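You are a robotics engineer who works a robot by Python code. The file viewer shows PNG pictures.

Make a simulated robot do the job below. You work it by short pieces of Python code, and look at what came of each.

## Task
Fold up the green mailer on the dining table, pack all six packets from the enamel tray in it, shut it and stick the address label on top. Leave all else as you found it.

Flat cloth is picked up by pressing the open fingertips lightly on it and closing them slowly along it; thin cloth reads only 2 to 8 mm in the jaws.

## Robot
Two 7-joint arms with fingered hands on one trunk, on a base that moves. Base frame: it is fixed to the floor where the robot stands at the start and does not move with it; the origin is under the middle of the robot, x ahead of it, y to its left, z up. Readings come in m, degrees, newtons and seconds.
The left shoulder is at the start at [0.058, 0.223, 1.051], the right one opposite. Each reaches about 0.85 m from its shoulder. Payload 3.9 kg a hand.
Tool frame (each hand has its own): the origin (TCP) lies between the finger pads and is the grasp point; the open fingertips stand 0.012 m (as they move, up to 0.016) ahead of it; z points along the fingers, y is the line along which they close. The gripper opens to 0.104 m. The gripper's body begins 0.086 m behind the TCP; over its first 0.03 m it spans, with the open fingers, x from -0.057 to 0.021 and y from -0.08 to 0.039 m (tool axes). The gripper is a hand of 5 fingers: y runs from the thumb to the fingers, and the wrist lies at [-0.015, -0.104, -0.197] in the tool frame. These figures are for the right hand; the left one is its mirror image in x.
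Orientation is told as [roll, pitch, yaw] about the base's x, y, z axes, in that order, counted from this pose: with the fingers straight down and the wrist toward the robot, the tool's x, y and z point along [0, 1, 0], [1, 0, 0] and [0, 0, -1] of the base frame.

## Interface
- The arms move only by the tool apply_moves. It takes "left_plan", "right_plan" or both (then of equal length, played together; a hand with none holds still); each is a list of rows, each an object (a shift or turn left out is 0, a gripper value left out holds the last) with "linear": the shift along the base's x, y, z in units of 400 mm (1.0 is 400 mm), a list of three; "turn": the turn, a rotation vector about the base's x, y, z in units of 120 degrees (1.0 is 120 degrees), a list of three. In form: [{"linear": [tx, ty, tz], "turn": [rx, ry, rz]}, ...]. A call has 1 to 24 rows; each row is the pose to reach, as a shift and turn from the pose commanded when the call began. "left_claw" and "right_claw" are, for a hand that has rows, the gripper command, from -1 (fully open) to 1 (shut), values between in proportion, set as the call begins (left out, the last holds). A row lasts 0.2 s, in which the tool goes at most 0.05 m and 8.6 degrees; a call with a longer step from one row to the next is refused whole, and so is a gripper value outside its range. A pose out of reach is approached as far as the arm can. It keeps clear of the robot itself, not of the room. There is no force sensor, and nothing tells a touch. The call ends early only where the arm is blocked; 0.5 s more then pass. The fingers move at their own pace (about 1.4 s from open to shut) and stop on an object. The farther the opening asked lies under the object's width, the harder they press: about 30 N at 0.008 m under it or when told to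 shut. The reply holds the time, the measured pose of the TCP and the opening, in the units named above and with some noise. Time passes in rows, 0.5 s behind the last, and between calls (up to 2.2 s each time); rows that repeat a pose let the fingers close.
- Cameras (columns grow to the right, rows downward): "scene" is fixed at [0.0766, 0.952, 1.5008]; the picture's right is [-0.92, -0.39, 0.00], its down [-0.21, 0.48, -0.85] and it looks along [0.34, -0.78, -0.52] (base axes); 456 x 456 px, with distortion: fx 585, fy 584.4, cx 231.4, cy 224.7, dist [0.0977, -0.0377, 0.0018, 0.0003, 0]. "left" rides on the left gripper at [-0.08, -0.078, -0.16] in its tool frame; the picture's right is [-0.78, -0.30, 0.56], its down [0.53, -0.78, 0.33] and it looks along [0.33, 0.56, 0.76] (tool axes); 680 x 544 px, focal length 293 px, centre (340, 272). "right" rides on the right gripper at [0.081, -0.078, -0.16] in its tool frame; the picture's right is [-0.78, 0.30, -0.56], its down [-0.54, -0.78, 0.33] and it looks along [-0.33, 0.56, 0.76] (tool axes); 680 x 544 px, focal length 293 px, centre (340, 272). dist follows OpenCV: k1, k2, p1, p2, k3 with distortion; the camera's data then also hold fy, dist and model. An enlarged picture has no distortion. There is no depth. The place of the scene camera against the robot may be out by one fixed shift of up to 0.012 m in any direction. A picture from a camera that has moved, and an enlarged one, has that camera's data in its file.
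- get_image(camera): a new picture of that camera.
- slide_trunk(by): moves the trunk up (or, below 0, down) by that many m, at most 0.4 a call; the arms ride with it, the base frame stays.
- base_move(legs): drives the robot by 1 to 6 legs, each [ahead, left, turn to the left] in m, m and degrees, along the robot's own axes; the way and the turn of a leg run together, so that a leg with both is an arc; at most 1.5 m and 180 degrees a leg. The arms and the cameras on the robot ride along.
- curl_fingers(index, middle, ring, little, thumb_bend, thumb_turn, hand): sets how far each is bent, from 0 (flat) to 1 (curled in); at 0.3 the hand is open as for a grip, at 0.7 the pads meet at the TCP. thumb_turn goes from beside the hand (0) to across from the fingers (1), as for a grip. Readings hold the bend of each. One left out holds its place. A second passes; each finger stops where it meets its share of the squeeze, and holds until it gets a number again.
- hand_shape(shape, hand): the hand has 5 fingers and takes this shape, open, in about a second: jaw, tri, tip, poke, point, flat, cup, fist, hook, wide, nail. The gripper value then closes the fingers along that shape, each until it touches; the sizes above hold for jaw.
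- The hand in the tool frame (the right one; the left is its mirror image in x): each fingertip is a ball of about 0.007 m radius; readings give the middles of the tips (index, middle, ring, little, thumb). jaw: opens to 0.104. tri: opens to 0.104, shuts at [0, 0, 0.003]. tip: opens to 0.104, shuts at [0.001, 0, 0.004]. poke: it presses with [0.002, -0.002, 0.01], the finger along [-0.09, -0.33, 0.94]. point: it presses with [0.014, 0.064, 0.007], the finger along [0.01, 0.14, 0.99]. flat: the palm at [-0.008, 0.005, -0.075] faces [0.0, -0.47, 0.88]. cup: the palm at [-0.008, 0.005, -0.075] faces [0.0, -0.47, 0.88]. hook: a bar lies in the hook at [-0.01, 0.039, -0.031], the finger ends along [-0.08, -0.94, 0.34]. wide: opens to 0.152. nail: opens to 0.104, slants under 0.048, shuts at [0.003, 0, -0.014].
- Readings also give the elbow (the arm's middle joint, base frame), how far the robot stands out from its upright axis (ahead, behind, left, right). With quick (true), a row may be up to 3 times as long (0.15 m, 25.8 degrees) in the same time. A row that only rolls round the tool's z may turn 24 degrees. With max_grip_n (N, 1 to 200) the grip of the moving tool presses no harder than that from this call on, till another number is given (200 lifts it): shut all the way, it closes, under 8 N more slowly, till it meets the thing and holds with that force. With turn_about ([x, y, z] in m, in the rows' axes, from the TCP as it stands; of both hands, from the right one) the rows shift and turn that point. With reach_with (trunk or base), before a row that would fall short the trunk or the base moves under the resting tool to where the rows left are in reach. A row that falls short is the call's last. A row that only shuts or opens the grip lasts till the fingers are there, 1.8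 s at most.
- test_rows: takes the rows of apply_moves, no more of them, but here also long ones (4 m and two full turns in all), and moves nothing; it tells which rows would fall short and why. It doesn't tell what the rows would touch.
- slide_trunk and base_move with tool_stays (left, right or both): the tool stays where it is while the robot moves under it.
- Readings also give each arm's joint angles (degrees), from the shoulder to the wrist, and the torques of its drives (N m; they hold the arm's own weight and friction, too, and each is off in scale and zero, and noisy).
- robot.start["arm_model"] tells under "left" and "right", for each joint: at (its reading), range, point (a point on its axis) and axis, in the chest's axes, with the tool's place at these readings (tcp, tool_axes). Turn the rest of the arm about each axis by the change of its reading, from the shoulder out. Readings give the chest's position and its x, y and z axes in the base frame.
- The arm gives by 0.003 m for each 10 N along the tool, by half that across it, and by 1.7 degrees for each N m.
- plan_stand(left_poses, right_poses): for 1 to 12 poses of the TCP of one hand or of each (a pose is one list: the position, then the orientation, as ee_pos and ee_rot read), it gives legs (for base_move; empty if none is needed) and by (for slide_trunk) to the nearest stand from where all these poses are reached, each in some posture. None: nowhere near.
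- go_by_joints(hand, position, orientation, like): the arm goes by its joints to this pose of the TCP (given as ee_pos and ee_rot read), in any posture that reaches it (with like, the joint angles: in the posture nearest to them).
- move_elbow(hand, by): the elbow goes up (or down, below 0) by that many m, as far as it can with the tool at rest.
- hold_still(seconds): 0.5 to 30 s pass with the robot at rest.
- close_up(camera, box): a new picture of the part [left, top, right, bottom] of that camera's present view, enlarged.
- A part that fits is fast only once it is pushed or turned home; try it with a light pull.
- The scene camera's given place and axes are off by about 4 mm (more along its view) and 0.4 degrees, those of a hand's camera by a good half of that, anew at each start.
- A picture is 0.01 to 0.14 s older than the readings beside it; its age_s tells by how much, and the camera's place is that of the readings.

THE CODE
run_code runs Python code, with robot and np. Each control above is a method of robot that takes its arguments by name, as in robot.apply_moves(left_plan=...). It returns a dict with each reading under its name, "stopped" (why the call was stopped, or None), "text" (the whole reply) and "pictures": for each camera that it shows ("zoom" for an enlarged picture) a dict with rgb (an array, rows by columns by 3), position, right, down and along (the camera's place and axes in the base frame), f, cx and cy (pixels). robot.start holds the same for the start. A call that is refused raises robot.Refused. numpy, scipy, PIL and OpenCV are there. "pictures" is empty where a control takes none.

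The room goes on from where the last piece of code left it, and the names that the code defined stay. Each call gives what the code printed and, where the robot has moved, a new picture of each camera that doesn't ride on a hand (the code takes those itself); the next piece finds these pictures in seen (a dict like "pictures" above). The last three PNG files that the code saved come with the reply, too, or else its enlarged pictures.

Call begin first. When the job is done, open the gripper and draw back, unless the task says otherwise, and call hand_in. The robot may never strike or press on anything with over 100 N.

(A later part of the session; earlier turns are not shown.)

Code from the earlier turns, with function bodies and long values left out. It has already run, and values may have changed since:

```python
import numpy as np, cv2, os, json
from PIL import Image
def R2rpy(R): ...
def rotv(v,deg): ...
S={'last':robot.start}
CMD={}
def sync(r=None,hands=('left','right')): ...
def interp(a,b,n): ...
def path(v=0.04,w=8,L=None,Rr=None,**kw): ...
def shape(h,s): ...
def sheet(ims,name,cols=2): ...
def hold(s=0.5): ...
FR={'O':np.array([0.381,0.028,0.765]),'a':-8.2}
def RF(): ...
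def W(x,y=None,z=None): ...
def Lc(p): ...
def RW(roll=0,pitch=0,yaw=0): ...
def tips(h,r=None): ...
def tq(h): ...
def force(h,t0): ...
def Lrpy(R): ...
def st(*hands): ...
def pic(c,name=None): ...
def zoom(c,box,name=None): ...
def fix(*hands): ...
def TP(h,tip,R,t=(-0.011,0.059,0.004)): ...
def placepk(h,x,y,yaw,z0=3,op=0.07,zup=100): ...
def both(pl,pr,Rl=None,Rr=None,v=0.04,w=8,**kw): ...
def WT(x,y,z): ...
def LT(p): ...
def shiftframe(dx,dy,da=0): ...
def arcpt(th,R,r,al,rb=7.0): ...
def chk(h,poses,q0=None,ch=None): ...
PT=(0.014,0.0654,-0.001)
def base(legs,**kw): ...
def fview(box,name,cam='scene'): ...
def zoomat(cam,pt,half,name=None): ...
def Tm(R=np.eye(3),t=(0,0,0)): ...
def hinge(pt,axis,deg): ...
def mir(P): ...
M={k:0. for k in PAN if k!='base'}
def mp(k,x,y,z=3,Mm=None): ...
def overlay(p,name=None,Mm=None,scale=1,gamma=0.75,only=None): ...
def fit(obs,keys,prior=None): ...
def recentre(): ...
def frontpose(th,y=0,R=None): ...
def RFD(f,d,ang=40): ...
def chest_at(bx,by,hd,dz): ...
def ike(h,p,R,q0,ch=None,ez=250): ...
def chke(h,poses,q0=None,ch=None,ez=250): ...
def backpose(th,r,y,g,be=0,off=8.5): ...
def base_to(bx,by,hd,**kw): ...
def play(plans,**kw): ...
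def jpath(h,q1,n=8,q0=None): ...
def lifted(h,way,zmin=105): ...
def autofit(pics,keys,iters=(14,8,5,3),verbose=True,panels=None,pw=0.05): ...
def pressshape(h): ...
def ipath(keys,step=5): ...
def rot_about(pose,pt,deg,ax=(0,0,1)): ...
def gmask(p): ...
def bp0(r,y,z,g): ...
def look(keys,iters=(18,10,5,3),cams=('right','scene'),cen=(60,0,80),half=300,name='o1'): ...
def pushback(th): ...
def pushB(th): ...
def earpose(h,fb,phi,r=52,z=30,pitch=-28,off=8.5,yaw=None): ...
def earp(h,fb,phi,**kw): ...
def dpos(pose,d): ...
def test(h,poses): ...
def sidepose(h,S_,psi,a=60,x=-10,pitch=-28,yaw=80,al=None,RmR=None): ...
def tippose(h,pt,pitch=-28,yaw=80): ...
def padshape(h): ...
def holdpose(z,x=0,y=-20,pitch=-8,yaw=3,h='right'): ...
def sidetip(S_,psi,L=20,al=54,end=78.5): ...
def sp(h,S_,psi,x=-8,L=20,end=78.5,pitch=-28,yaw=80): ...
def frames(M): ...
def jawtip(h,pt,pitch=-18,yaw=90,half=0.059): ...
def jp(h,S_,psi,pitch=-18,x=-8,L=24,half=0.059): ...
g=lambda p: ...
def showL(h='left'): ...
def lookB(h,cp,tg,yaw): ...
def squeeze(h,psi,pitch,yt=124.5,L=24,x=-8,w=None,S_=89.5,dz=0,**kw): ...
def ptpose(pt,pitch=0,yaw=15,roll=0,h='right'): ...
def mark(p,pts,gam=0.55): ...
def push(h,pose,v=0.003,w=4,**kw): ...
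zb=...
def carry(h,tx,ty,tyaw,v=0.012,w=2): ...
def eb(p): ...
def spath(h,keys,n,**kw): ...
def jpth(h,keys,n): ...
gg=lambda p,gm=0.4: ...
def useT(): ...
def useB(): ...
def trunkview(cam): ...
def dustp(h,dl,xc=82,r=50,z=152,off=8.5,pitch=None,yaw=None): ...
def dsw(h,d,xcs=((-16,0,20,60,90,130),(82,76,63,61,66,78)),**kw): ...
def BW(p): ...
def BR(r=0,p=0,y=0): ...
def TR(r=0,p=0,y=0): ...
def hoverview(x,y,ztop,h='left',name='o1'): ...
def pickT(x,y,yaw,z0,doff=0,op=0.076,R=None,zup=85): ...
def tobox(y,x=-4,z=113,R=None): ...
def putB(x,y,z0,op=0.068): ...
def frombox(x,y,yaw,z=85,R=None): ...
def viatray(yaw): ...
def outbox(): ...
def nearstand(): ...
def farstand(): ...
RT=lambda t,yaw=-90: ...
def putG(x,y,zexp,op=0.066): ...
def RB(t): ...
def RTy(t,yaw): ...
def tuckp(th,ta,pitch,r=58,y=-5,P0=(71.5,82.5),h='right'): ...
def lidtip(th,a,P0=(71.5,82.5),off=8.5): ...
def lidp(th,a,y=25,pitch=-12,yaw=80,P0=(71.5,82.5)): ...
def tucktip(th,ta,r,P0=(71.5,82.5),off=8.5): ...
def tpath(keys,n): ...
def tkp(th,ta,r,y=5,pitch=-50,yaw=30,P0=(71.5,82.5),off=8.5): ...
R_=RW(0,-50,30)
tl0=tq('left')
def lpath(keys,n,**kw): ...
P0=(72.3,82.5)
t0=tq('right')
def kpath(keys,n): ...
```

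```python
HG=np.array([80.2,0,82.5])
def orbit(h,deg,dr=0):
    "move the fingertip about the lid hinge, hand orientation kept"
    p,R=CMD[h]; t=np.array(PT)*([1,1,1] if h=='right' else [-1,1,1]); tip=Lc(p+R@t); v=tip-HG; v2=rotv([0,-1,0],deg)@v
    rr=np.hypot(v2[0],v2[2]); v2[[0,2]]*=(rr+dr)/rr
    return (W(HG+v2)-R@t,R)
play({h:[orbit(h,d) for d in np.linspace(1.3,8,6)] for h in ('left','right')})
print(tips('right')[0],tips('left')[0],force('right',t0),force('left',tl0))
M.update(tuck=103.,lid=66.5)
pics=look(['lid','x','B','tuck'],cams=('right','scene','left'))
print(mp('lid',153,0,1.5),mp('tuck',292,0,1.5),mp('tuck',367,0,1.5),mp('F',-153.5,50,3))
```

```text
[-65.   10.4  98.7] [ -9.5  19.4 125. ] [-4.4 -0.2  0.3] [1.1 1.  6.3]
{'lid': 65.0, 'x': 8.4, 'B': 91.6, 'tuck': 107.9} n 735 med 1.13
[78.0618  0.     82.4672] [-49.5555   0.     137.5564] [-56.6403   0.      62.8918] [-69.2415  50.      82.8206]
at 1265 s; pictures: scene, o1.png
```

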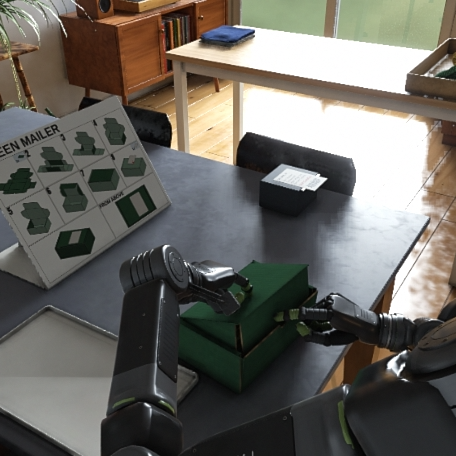

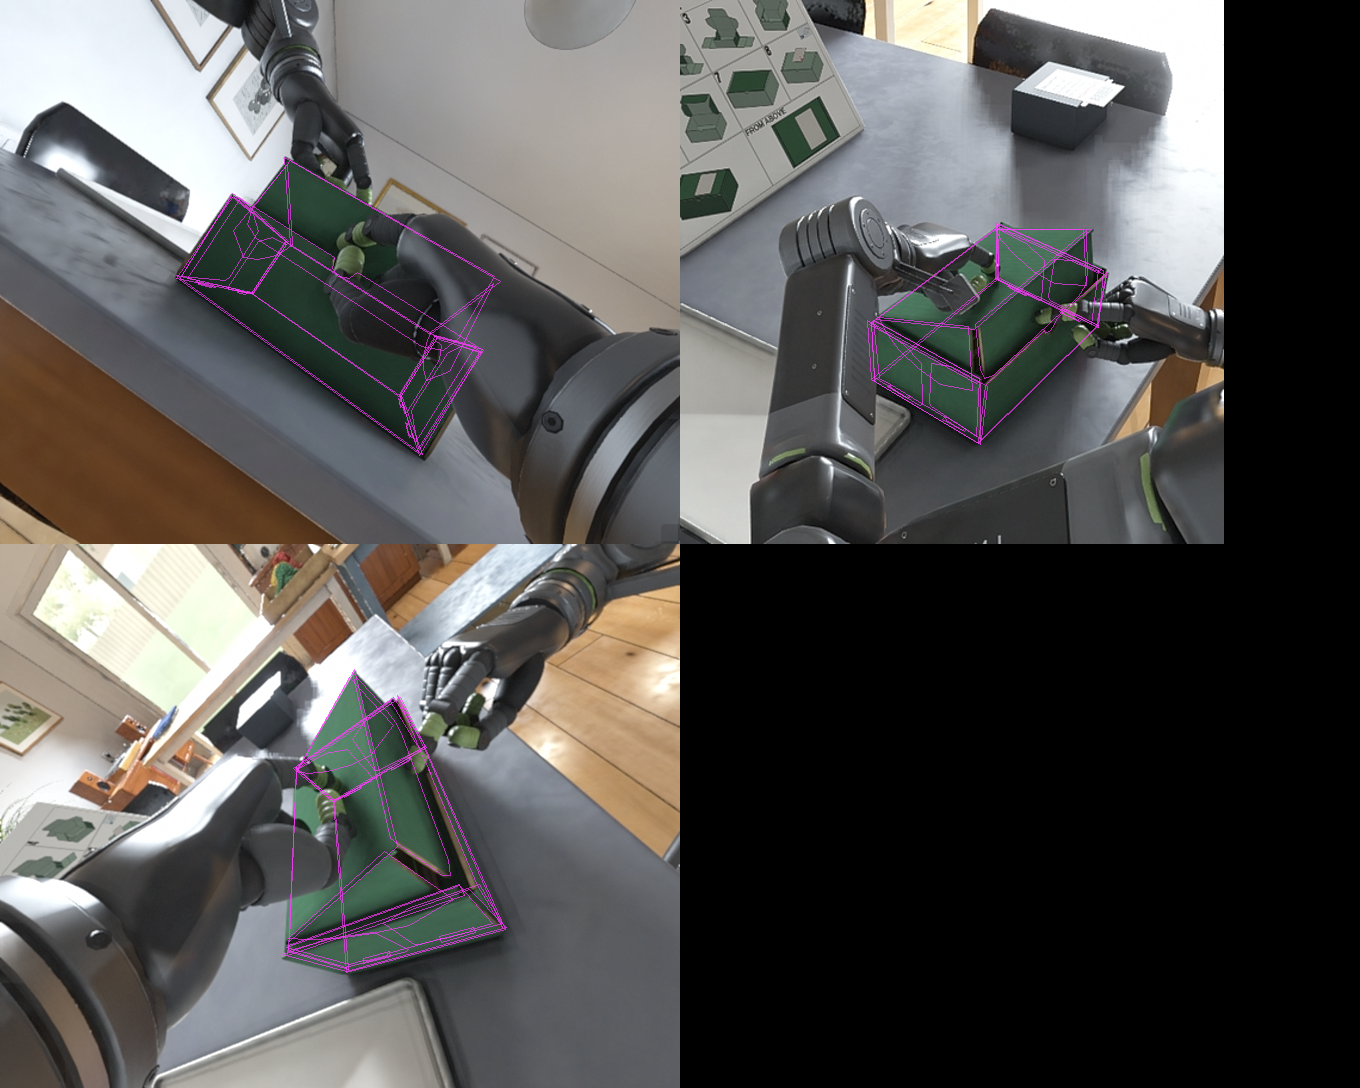

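```python
path(Rr=[dpos(CMD['right'],(-14,0,2))],v=0.004); path(Rr=[dpos(CMD['right'],(-30,-30,25))],v=0.02)
HG=np.array([79.5,0,82.5])
play({'left':[orbit('left',d,-d*0.1) for d in np.linspace(2,18,9)]}); print(tips('left')[0],force('left',tl0))
M.update(tuck=92.,lid=83.,B=90.5)
pics=look(['lid','x','B'],cams=('right','scene','left'))
```

```text
[-16.3  18.5  96.9] [-1.2  1.2  6.4]
{'lid': 81.8, 'x': 8.8, 'B': 92.2} n 805 med 1.17
at 1269 s; pictures: scene, o1.png
```

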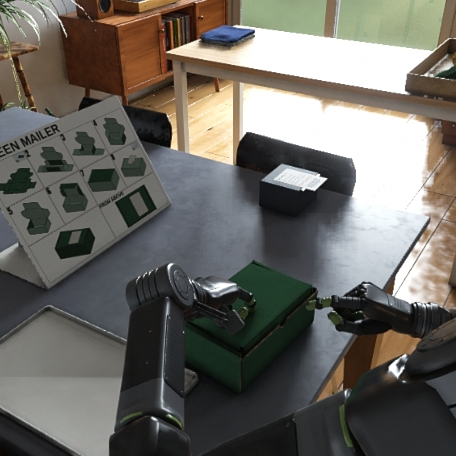

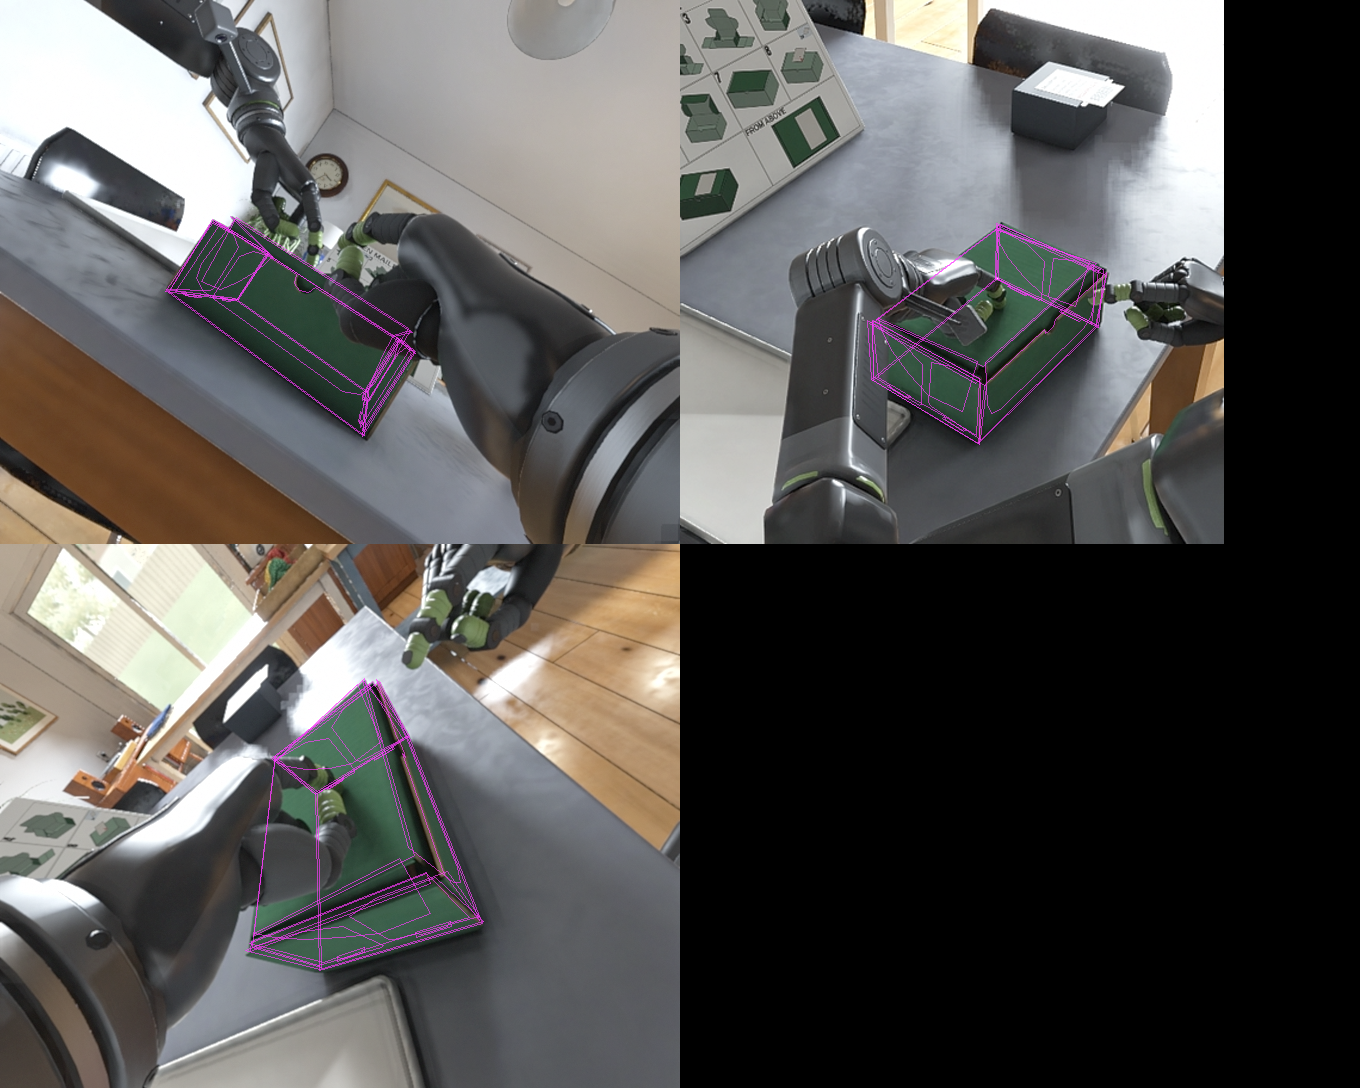

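```python
PLd=CMD['left']
for dz in (4,7,10,13,16):
    path(L=[dpos(PLd,(0,0,-dz))],v=0.003); F=force('left',tl0); print(dz,tips('left')[0],F)
    if F[2]>13: break
hold(0.5)
z0_=zoomat('left',(-60,95,84),30)
path(L=[dpos(PLd,(0,0,4))],v=0.004); print(tips('left')[0],force('left',tl0))
z1_=zoomat('left',(-60,95,84),30)
path(L=[dpos(PLd,(0,60,50))],v=0.02); hold(1)
M.update(tuck=90.,lid=88.5)
pics=look(['lid','x','B'],cams=('right','scene','left'))
sheet([g(z0_),g(z1_),g(zoomat('left',(-60,95,84),30)),g(zoomat('right',(-60,-60,84),60))],'o2')
```

```text
4 [-18.1  19.   91.9] [-1.4  1.9  6.4]
7 [-16.1  17.8  89.9] [-0.6  1.4  5.8]
10 [-15.8  20.   88.3] [-0.9  0.3  5.3]
13 [-16.9  18.7  86.1] [-1.3  1.7  8.2]
16 [-16.4  19.8  85.8] [-1.5  3.  11.3]
[-17.   21.8 100. ] [-1.1  1.5  4.2]
{'lid': 85.9, 'x': 8.2, 'B': 92.2} n 1070 med 1.19
at 1277 s; pictures: scene, o1.png, o2.png
```

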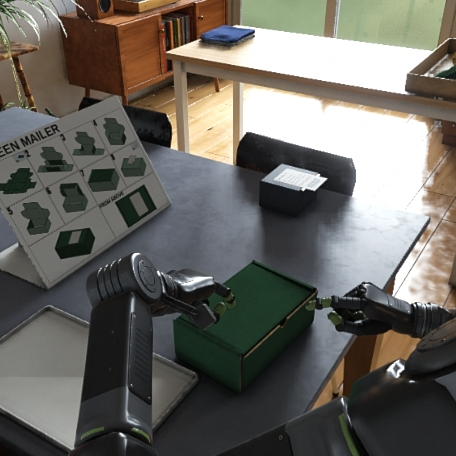

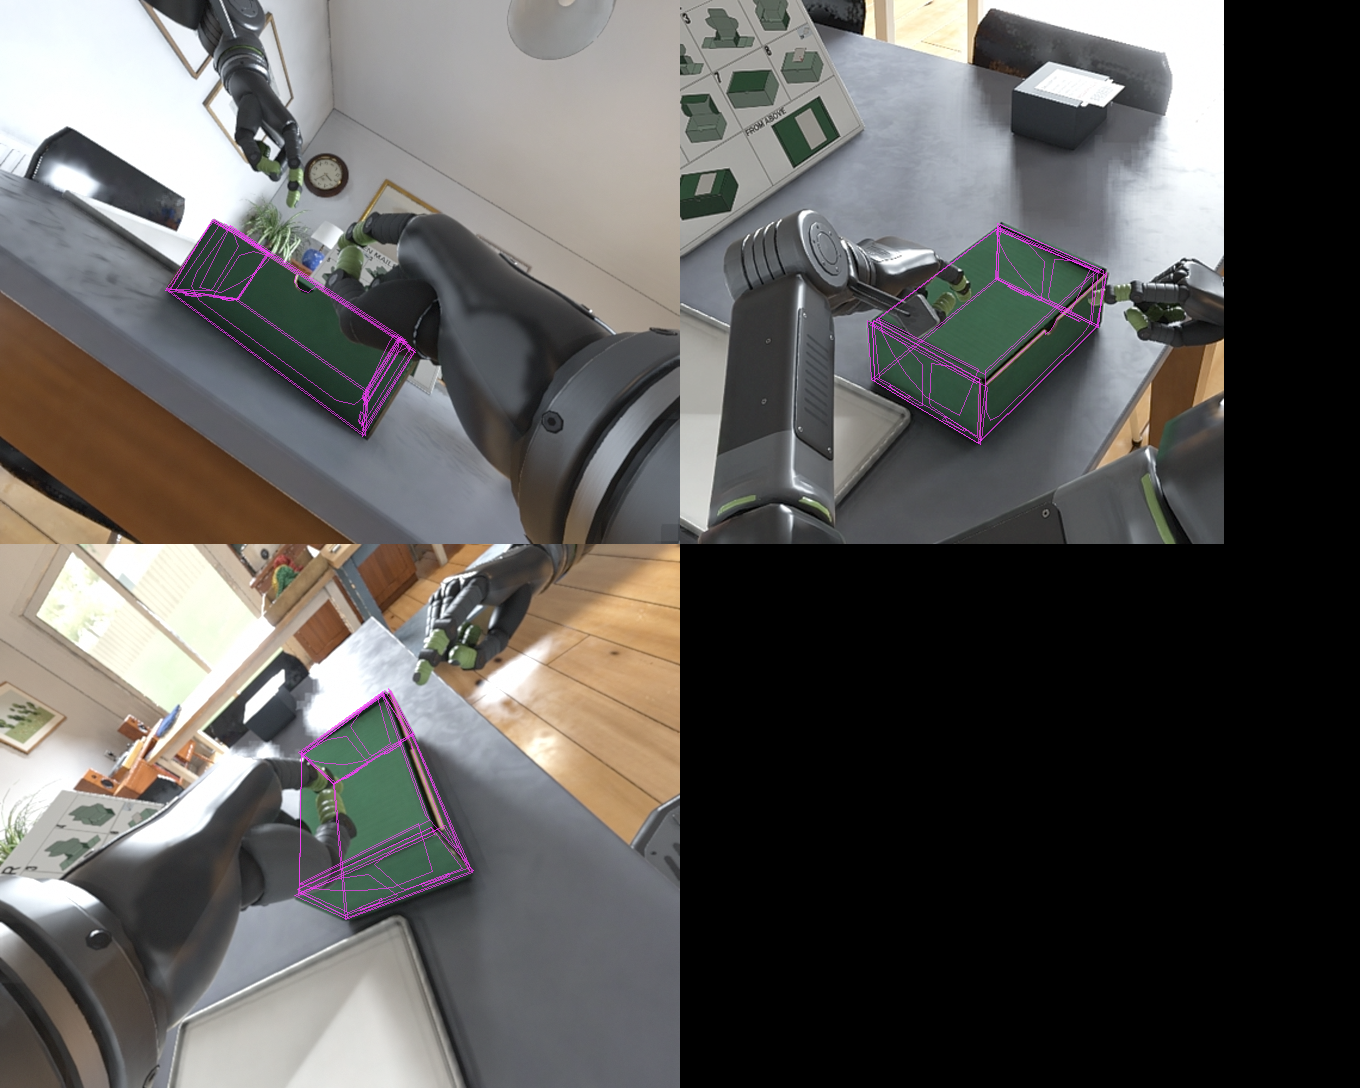

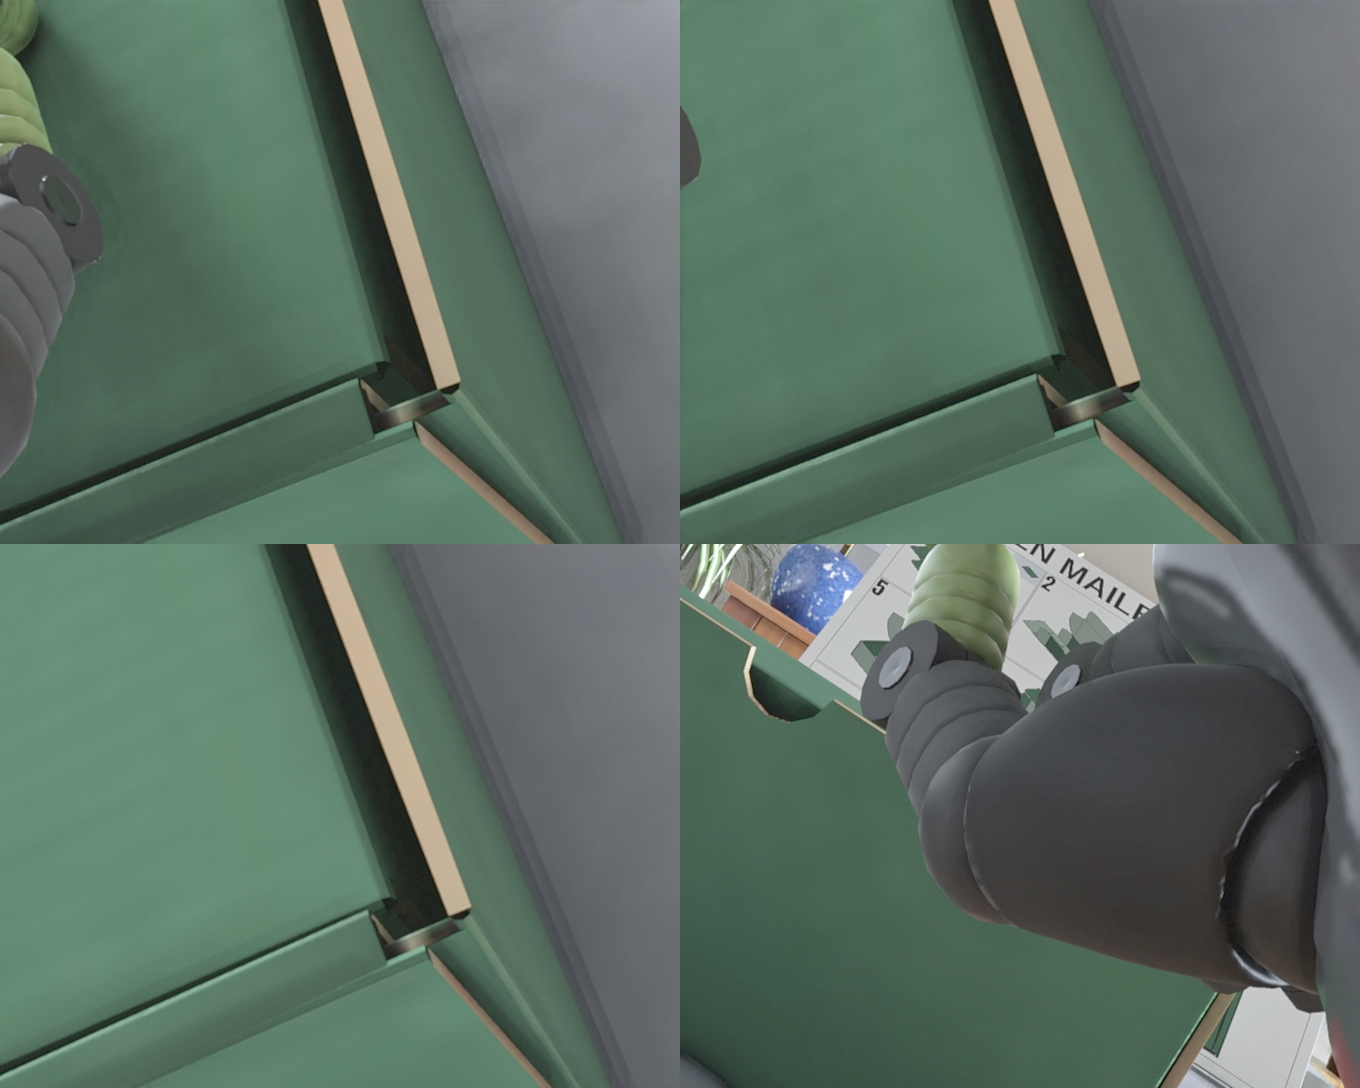

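```python
M.update(x=8.5,B=91.,lid=89.,tuck=90.); recentre(); BOX=dict(O=FR['O'].copy(),a=FR['a'])
path(L=[lidp(90,90,y=15,yaw=80,off=20)],v=0.02); fix('left'); tl0=tq('left')
for off in (9,4,0,-2):
    path(L=[lidp(90,90,y=15,yaw=80,off=off)],v=0.004); F=force('left',tl0); print(off,tips('left')[0],F)
    if F[2]>8: break
Rf=RW(0,-55,28)
fp=lambda x:(TP('right',(x,-20,66),Rf,PT),Rf)
path(Rr=[fp(-105)],v=0.015); fix('right'); path(Rr=[fp(-92)],v=0.005); t0=tq('right')
for x in (-85,-81,-78,-76):
    path(Rr=[fp(x)],v=0.003); F=force('right',t0); print(x,tips('right')[0],F)
    if F[0]<-5: break
za=zoomat('left',(-68,95,84),25)
path(Rr=[fp(-100)],v=0.005)
zb=zoomat('left',(-68,95,84),25); sheet([g(za),g(zb)],'o1')
```

```text
frame in table coords [-29.8 167.6   0. ] -6.738320228121651
Traceback (most recent call last):
  File "code207", line 2, in <module>
    path(L=[lidp(90,90,y=15,yaw=80,off=20)],v=0.02); fix('left'); tl0=tq('left')
            ~~~~^^^^^^^^^^^^^^^^^^^^^^^^^^
TypeError: lidp() got an unexpected keyword argument 'off'
at 1277 s; pictures: none, as the robot has not moved
```

```python
Rl=RW(0,-12,-80); lp=lambda x,y,z:(TP('left',(x,y,z),Rl,PT),Rl)
path(L=[lp(-20,10,104)],v=0.02); fix('left'); tl0=tq('left')
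for z in (93,88,84,81):
    path(L=[lp(-20,10,z)],v=0.004); F=force('left',tl0); print(z,tips('left')[0],F)
    if F[2]>8: break
Rf=RW(0,-55,28)
fp=lambda x:(TP('right',(x,-20,66),Rf,PT),Rf)
path(Rr=[fp(-105)],v=0.015); fix('right'); path(Rr=[fp(-92)],v=0.005); t0=tq('right')
for x in (-85,-81,-78,-76):
    path(Rr=[fp(x)],v=0.003); F=force('right',t0); print(x,tips('right')[0],F)
    if F[0]<-5: break
za=zoomat('left',(-68,95,84),25)
path(Rr=[fp(-100)],v=0.005)
zb=zoomat('left',(-68,95,84),25); sheet([g(za),g(zb)],'o1')
```

```text
93 [-20.1  12.7  95. ] [-0.6  1.4  2. ]
88 [-22.2  12.6  90.9] [-0.9  2.3  2.4]
84 [-20.7  12.8  85.7] [-0.4  2.   3.2]
81 [-20.3   9.8  85.7] [-0.9  3.5  6.2]
-85 [-86.7 -16.7  64. ] [ 0.6  0.4 -0.3]
-81 [-84.2 -18.7  64.1] [-2.5 -0.3  0.3]
-78 [-78.9 -20.8  65.6] [-2.8  0.3  0.5]
-76 [-79.2 -18.5  63.3] [-5.  -0.7  1.5]
at 1289 s; pictures: scene, o1.png
```

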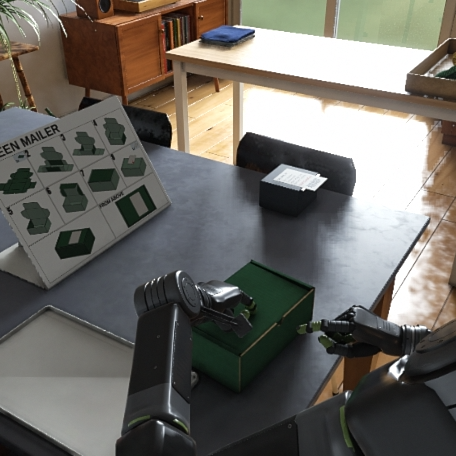

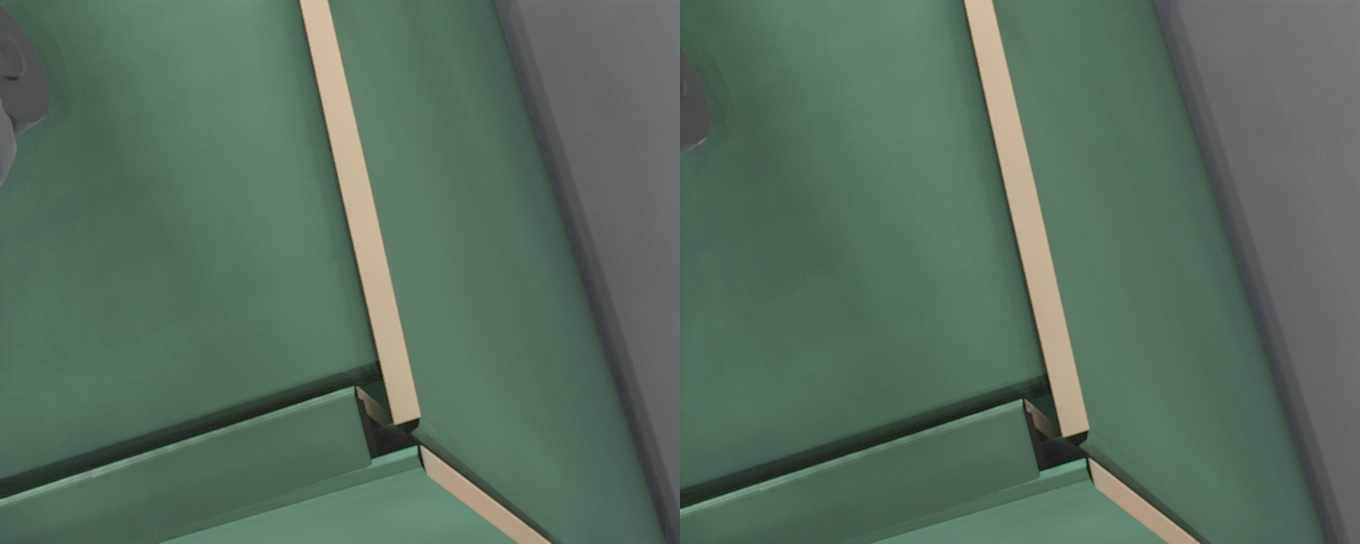

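```python
path(L=[lp(-20,10,100)],v=0.005)
path(L=[(W(-20,170,170),RW(0,-10,-80))],Rr=[dpos(CMD['right'],(-10,-40,70))],v=0.03)
path(Rr=[(W(-40,-150,170),RW(0,-20,50)),(W(-10,-170,160),RW(0,-10,80))],v=0.035); shape('right','fist'); shape('left','fist')
M.update(F=90.,B=91.,lid=89.)
pics=look(['x','y','yaw','lid'],cams=('right','scene','left'))
c=zoom('scene',[0,90,180,290]); a=zoomat('right',(0,-60,70),110); b=zoomat('left',(0,60,70),110)
sheet([g(a),g(b),c['rgb']],'o2')
```

```text
{'x': 3.0, 'y': 0.2, 'yaw': 0.0, 'lid': 84.3} n 1241 med 1.02
at 1298 s; pictures: scene, o1.png, o2.png
```

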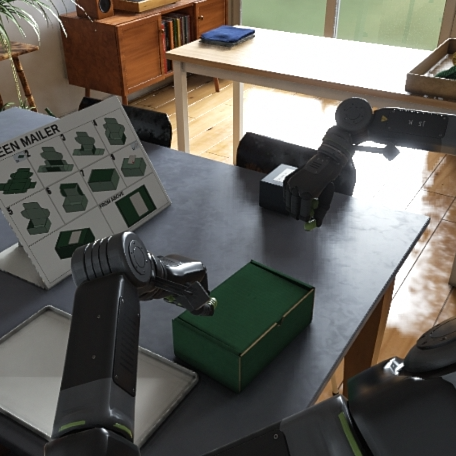

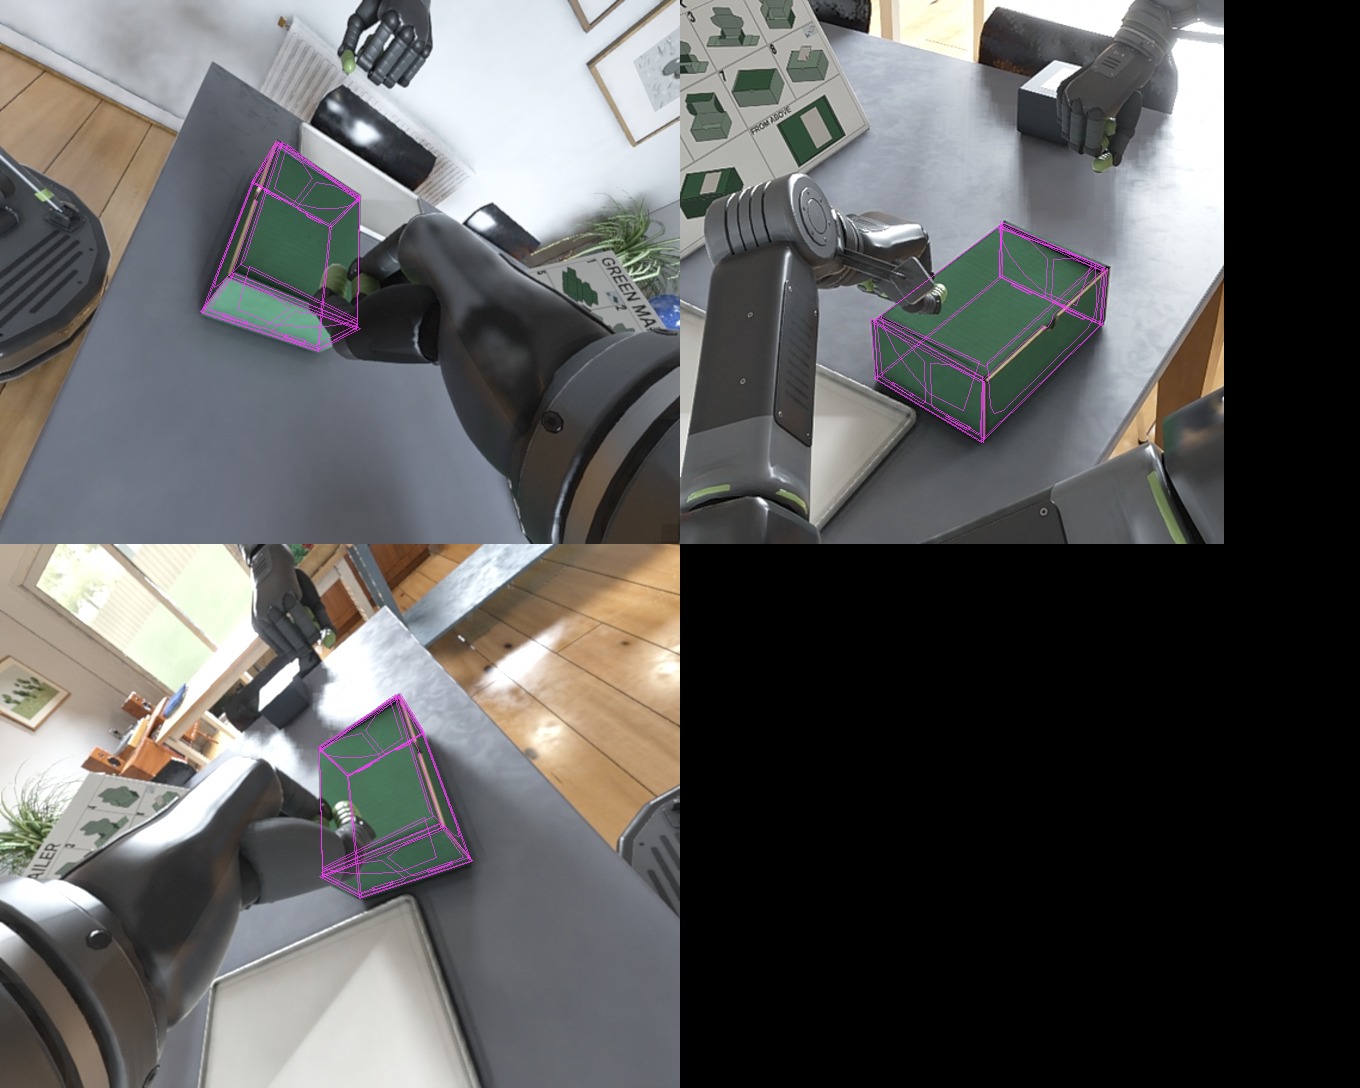

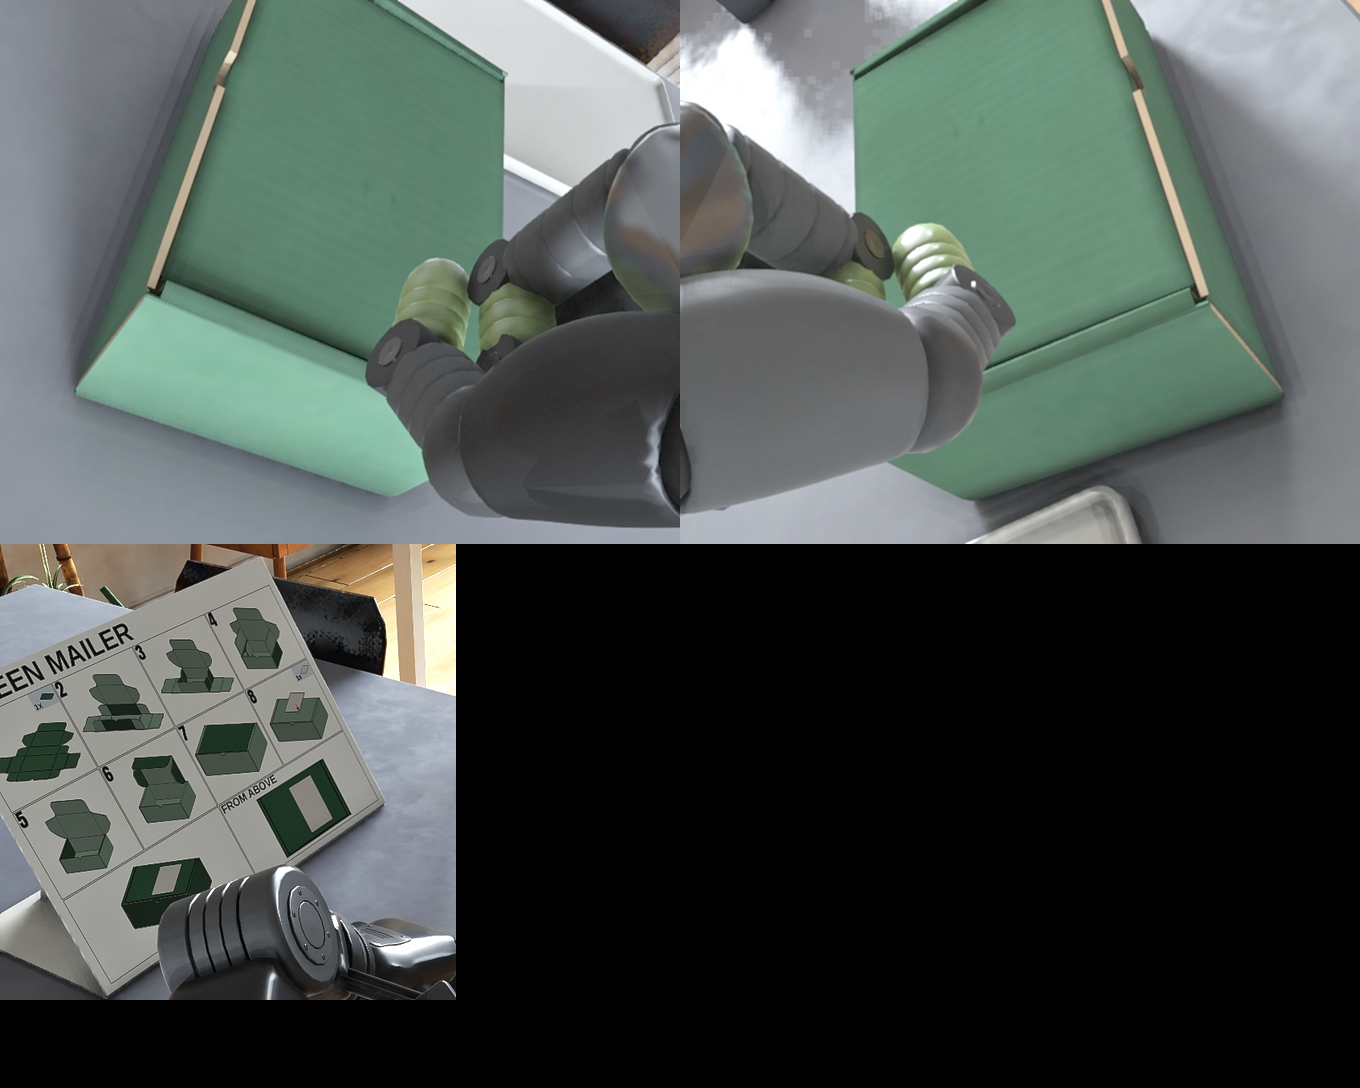

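```python
M.update(lid=90.); recentre(); BOX=dict(O=FR['O'].copy(),a=FR['a'])
c1=zoom('scene',[84,172,160,248]); c2=zoom('scene',[96,140,146,190])
A=np.float32([[0,0],[1,0],[1,1],[0,1]])
sheet([cv2.resize(g(c1),(680,680),interpolation=cv2.INTER_CUBIC),cv2.resize(g(c2),(680,680),interpolation=cv2.INTER_CUBIC)],'o1')
```

```text
frame in table coords [-26.7 167.4   0. ] -6.6991503487648565
at 1298 s; pictures: o1.png
```

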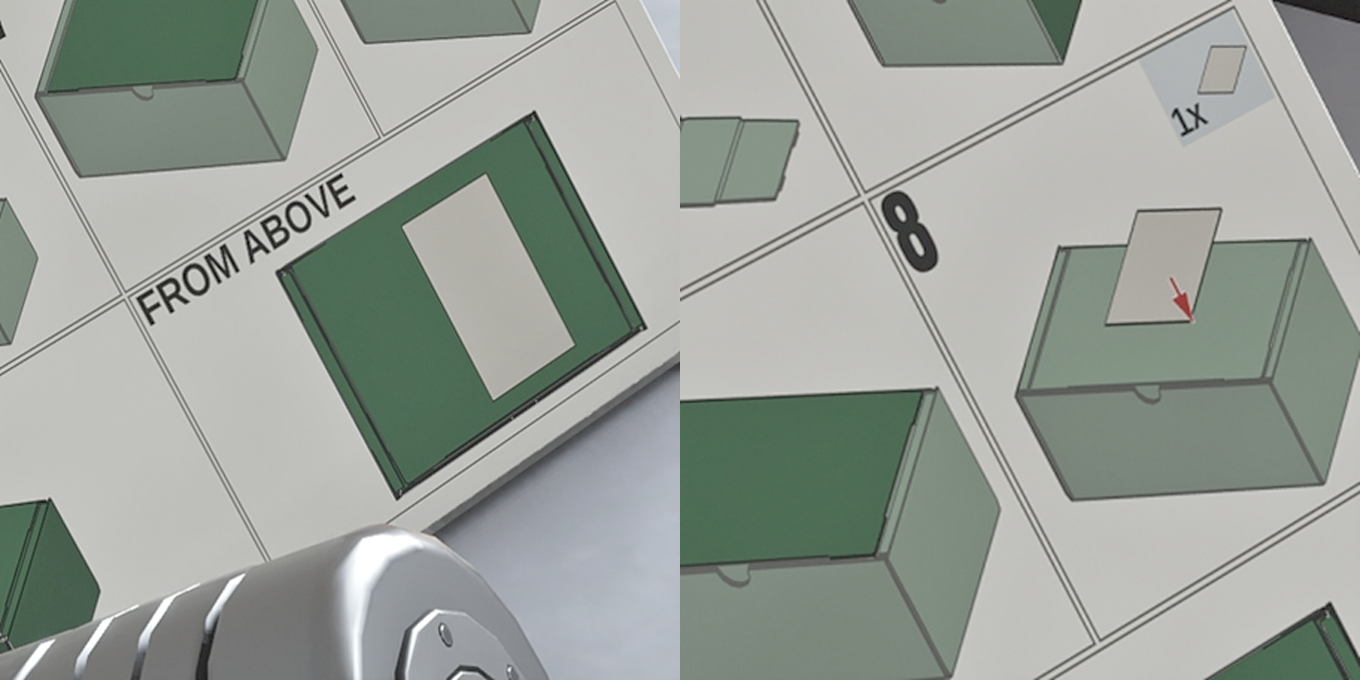

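```python
Hm=cv2.getPerspectiveTransform(np.float32([[276,271],[535,112],[647,328],[398,499]]),np.float32([[73.5,114],[73.5,-114],[-73.5,-114],[-73.5,114]]))
q=cv2.perspectiveTransform(np.float32([[[402,226],[486,173],[575,346],[493,401]]]),Hm)[0]; print(q.round(1),q.mean(0))
```

```text
[[ 57.5  17.9]
 [ 57.9 -57.5]
 [-57.8 -56.5]
 [-57.5  18.8]] [  0.04   -19.3166]
at 1298 s; pictures: none, as the robot has not moved
```

```python
useT(); base_to(-480,-130,0); st()
def labp(x,y,z,pitch,yaw=0,t=(0,0,0.003)):
    R=RW(0,pitch,yaw); return TP('right',(x,y,z),R,t),R
chke('right',[labp(0,-335,130,-50),labp(20,-335,80,-62),labp(64,-335,78,-62),labp(64,-335,130,-62)],ez=230)
sheet([g(pic('right')),g(pic('left'))],'o1')
```

```text
base [-0.1061, -0.0132, -8.8] None chest [-499.4 -111.1  431.9]
L tcp [-18.   22.4 173.1] rpy [  0.  -10.  -71.9] err [0. 0. 0.] w 0.0 bend [1.0, 1.0, 1.0, 1.0, 0.86, 0.85] q [ 46  45 -42 103  86 -67 -33]
R tcp [  42.1 -308.4  160.6] rpy [  0.4 -10.   87.8] err [0. 0. 0.] w 0.0001 bend [1.0, 1.0, 1.0, 1.0, 0.85, 0.85] q [ 68  44 -67  72 -64  72 109]
   [  -2.3 -335.   131.9] [ 15.  53. -52. 120. -50. -54.  96.] 24 0.0 elbow [-405. -585.  230.] wrist [-221. -350.  179.]
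   [  17.4 -335.    81.4] [ 29.  49. -78. 100. -72. -67. 124.] 44 0.0 elbow [-355. -568.  230.] wrist [-206. -350.   82.]
   [  61.4 -335.    79.4] [ 35.  46. -79.  93. -70. -64. 127.] 45 0.0 elbow [-328. -554.  230.] wrist [-162. -350.   80.]
   [  61.4 -335.   131.4] [ 29.  48. -66. 103. -67. -57. 116.] 41 0.0 elbow [-350. -566.  230.] wrist [-162. -350.  132.]
at 1301 s; pictures: scene, o1.png
```

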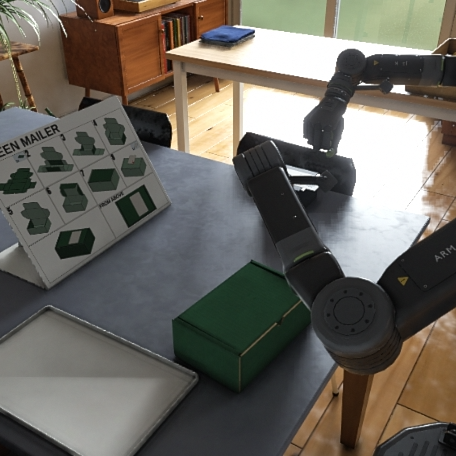

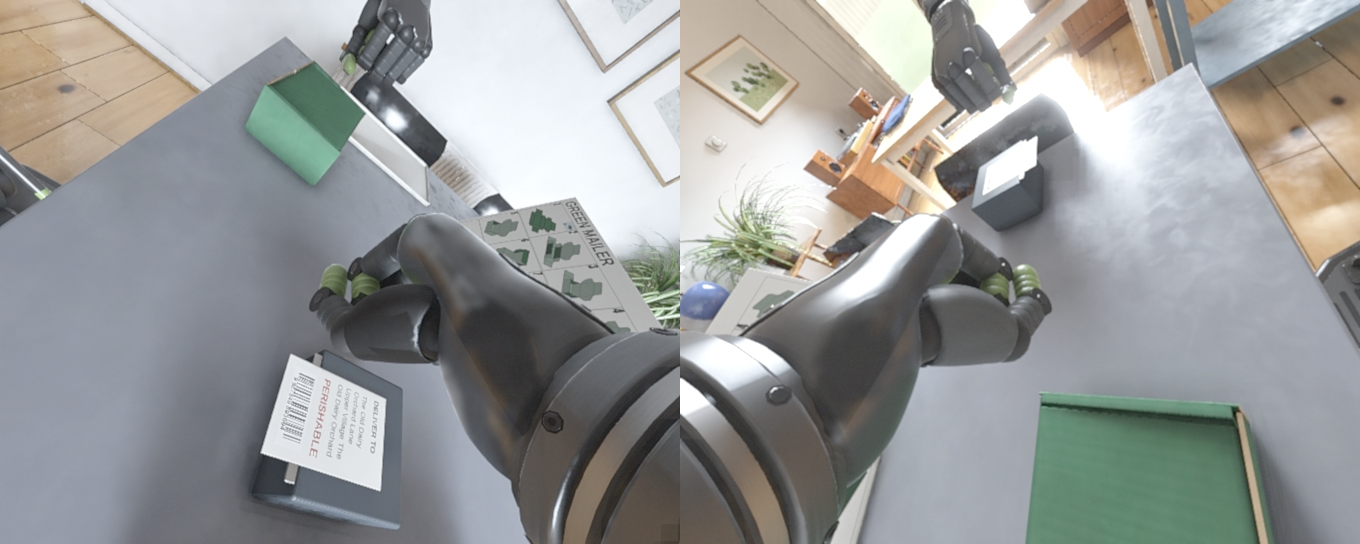

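```python
ps=[(W(20,-320,170),RW(0,-20,45)),labp(-10,-335,150,-45),labp(10,-335,90,-62),labp(64,-335,78,-62)]
chk('right',ps)
rows=[]; cur=CMD['right']
for p in ps[:3]: rows+=interp(cur,p,4); cur=p
test('right',rows)
print(robot.start['arm_model']['right']['joints'] if 'joints' in robot.start['arm_model']['right'] else robot.start['arm_model']['right'])
```

```text
[  20. -320.  170.] [ 52.  64. -60. 107. -97.  32. 167.] 5 0.0 elbow [-335.6 -619.6  336.1]
   [ -12.1 -335.   152.1] [  6.  49. -37. 127. -35. -51.  78.] 17 0.0 elbow [-431.5 -572.2  209.5]
   [   7.4 -335.    91.4] [  7.  43. -47. 104. -82. -50. 118.] 40 0.0 elbow [-428.4 -545.3  184.1]
   [  61.4 -335.    79.4] [ 14.  38. -48.  93. -83. -46. 121.] 51 0.0 elbow [-392.1 -523.2  173.9]
every row is in reach
{'at': [31.03, 106.08, 3.76, 110.63, 100.61, -73.27, 21.76], 'range': [[-66.0, 170.0], [-23.0, 147.0], [-147.0, 147.0], [2.0, 144.0], [-164.0, 164.0], [-115.0, 115.0], [-172.0, 172.0]], 'point': [[0.0383, -0.1516, 0.0007], [0.0383, -0.2211, 0.0008], [0.0242, -0.3155, 0.0243], [0.0077, -0.5353, 0.0905], [0.0902, -0.5187, 0.1424], [0.2587, -0.4455, 0.2347], [0.2987, -0.4456, 0.197]], 'axis': [[-0.0003, -1.0, 0.0019], [-0.8561, -0.0007, -0.5168], [-0.1435, -0.9604, 0.2389], [-0.5515, 0.2781, 0.7865], [0.8196, 0.3561, 0.4488], [0.2541, -0.9281, 0.2723], [0.7277, -0.002, -0.6859]], 'slides': [False, False, False, False, False, False, False], 'tcp': [0.3949, -0.431, 0.0578], 'tool_axes': [[0.0002, 1.0, -0.0027], [0.9857, 0.0002, 0.1684], [0.1684, -0.0027, -0.9857]]}
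at 1301 s; pictures: scene
```

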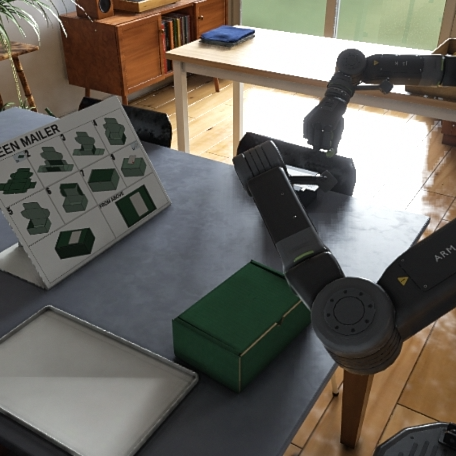

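```python
path(Rr=[dpos(CMD['right'],(-20,0,70))],v=0.03)
pH=labp(0,-335,200,-45)
q1,e=ike('right',pH[0],pH[1],np.array([15,53,-52,120,-50,-54,96.]),None,250); print(q1.round(),e)
way=jpath('right',q1,n=8)
```

```text
[ 19.  56. -45. 131. -26. -59.  78.] 8.388506939620379e-10
  tcp [  31. -257.  232.] lowest tip [   9. -245.  254.] cam [ -78. -379.  338.] wrist [   9. -428.  374.] elbow [-256. -572.  345.]
  tcp [  40. -222.  242.] lowest tip [  17. -212.  264.] cam [ -93. -347.  310.] wrist [ -17. -412.  345.] elbow [-271. -576.  324.]
  tcp [  48. -205.  257.] lowest tip [  25. -195.  278.] cam [-108. -317.  292.] wrist [ -45. -398.  320.] elbow [-288. -579.  305.]
  tcp [  54. -207.  267.] lowest tip [  32. -196.  289.] cam [-122. -291.  282.] wrist [ -77. -385.  300.] elbow [-306. -583.  289.]
  tcp [  56. -226.  268.] lowest tip [  36. -212.  292.] cam [-134. -271.  276.] wrist [-110. -374.  285.] elbow [-326. -586.  275.]
  tcp [  50. -256.  257.] lowest tip [   1. -272.  282.] cam [-144. -258.  273.] wrist [-144. -365.  274.] elbow [-348. -590.  264.]
  tcp [  32. -294.  234.] lowest tip [  23. -276.  260.] cam [-156. -253.  268.] wrist [-180. -357.  269.] elbow [-369. -593.  256.]
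  tcp [  -2. -335.  202.] lowest tip [  -3. -315.  229.] cam [-170. -254.  260.] wrist [-216. -350.  268.] elbow [-392. -596.  250.]
at 1303 s; pictures: scene
```

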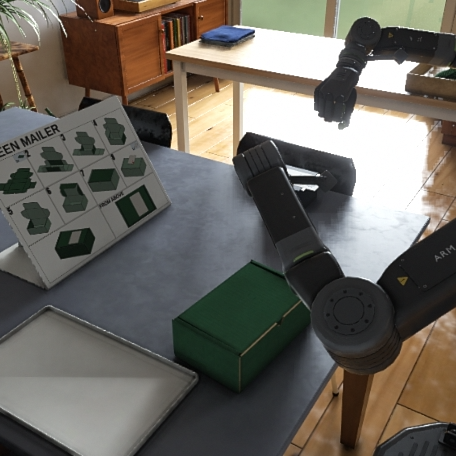

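```python
import inspect
useT(); print(pH[0], Lc(pH[0]), Lrpy(pH[1]), q1)
r=robot.go_by_joints(hand='right', position=[float(v) for v in pH[0]], orientation=[float(v) for v in R2rpy(pH[1])], like=[float(v) for v in q1])
S['last']=r; sync(); print(r['stopped']); st()
p=pic('right','r1'); p=pic('left','l1')
```

```text
[ 0.3308 -0.3053  0.9626] [  -2.1 -335.   202.1] [ -0. -45.   0.] [ 19.4092  55.7669 -44.6313 131.2265 -25.7563 -58.8239  78.2844]
None
L tcp [-18.5  22.6 173.3] rpy [ -0.  -10.1 -71.9] err [0. 0. 0.] w 0.0 bend [1.0, 1.0, 1.0, 1.0, 0.86, 0.85] q [ 46  45 -42 103  86 -67 -33]
R tcp [  -2.  -334.9  201.5] rpy [  0.1 -45.3  -0. ] err [0. 0. 0.] w 0.0001 bend [1.0, 1.0, 1.0, 1.0, 0.85, 0.85] q [ 17  54 -42 131 -26 -58  77]
at 1306 s; pictures: scene, r1.png, l1.png
```

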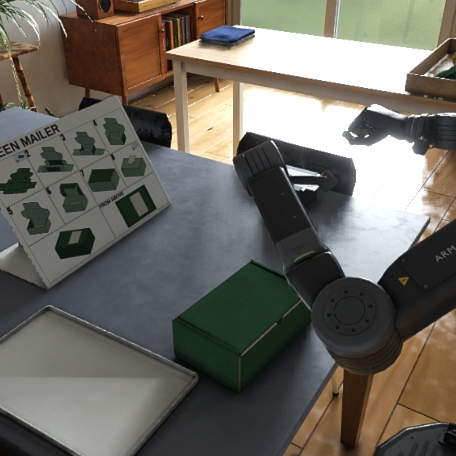

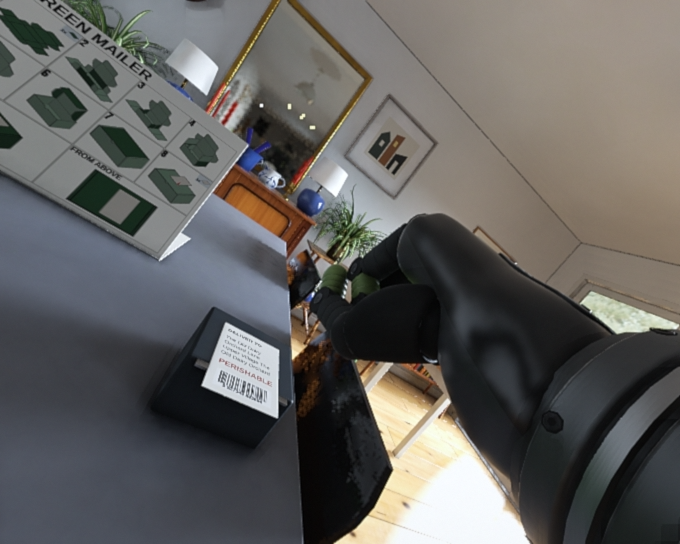

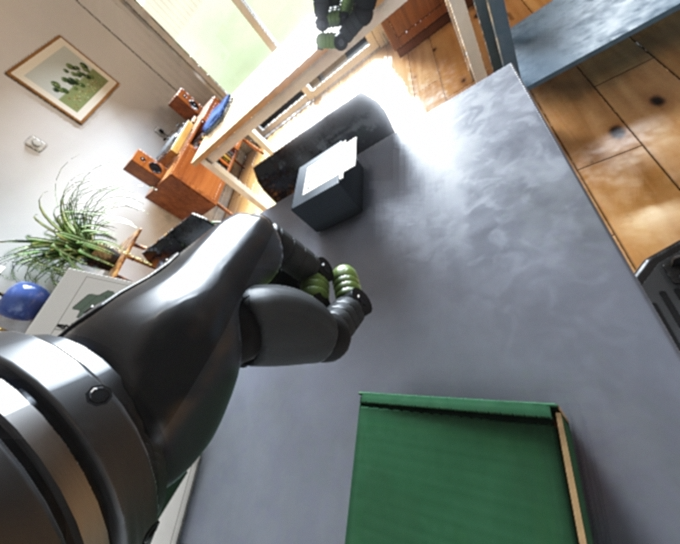

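```python
z1=zoom('right',[170,295,310,435],'zr1'); z2=zoom('right',[50,130,230,270],'zr2'); z3=zoom('left',[280,120,390,230],'zl1')
```

```text
at 1306 s; pictures: zr1.png, zr2.png, zl1.png
```

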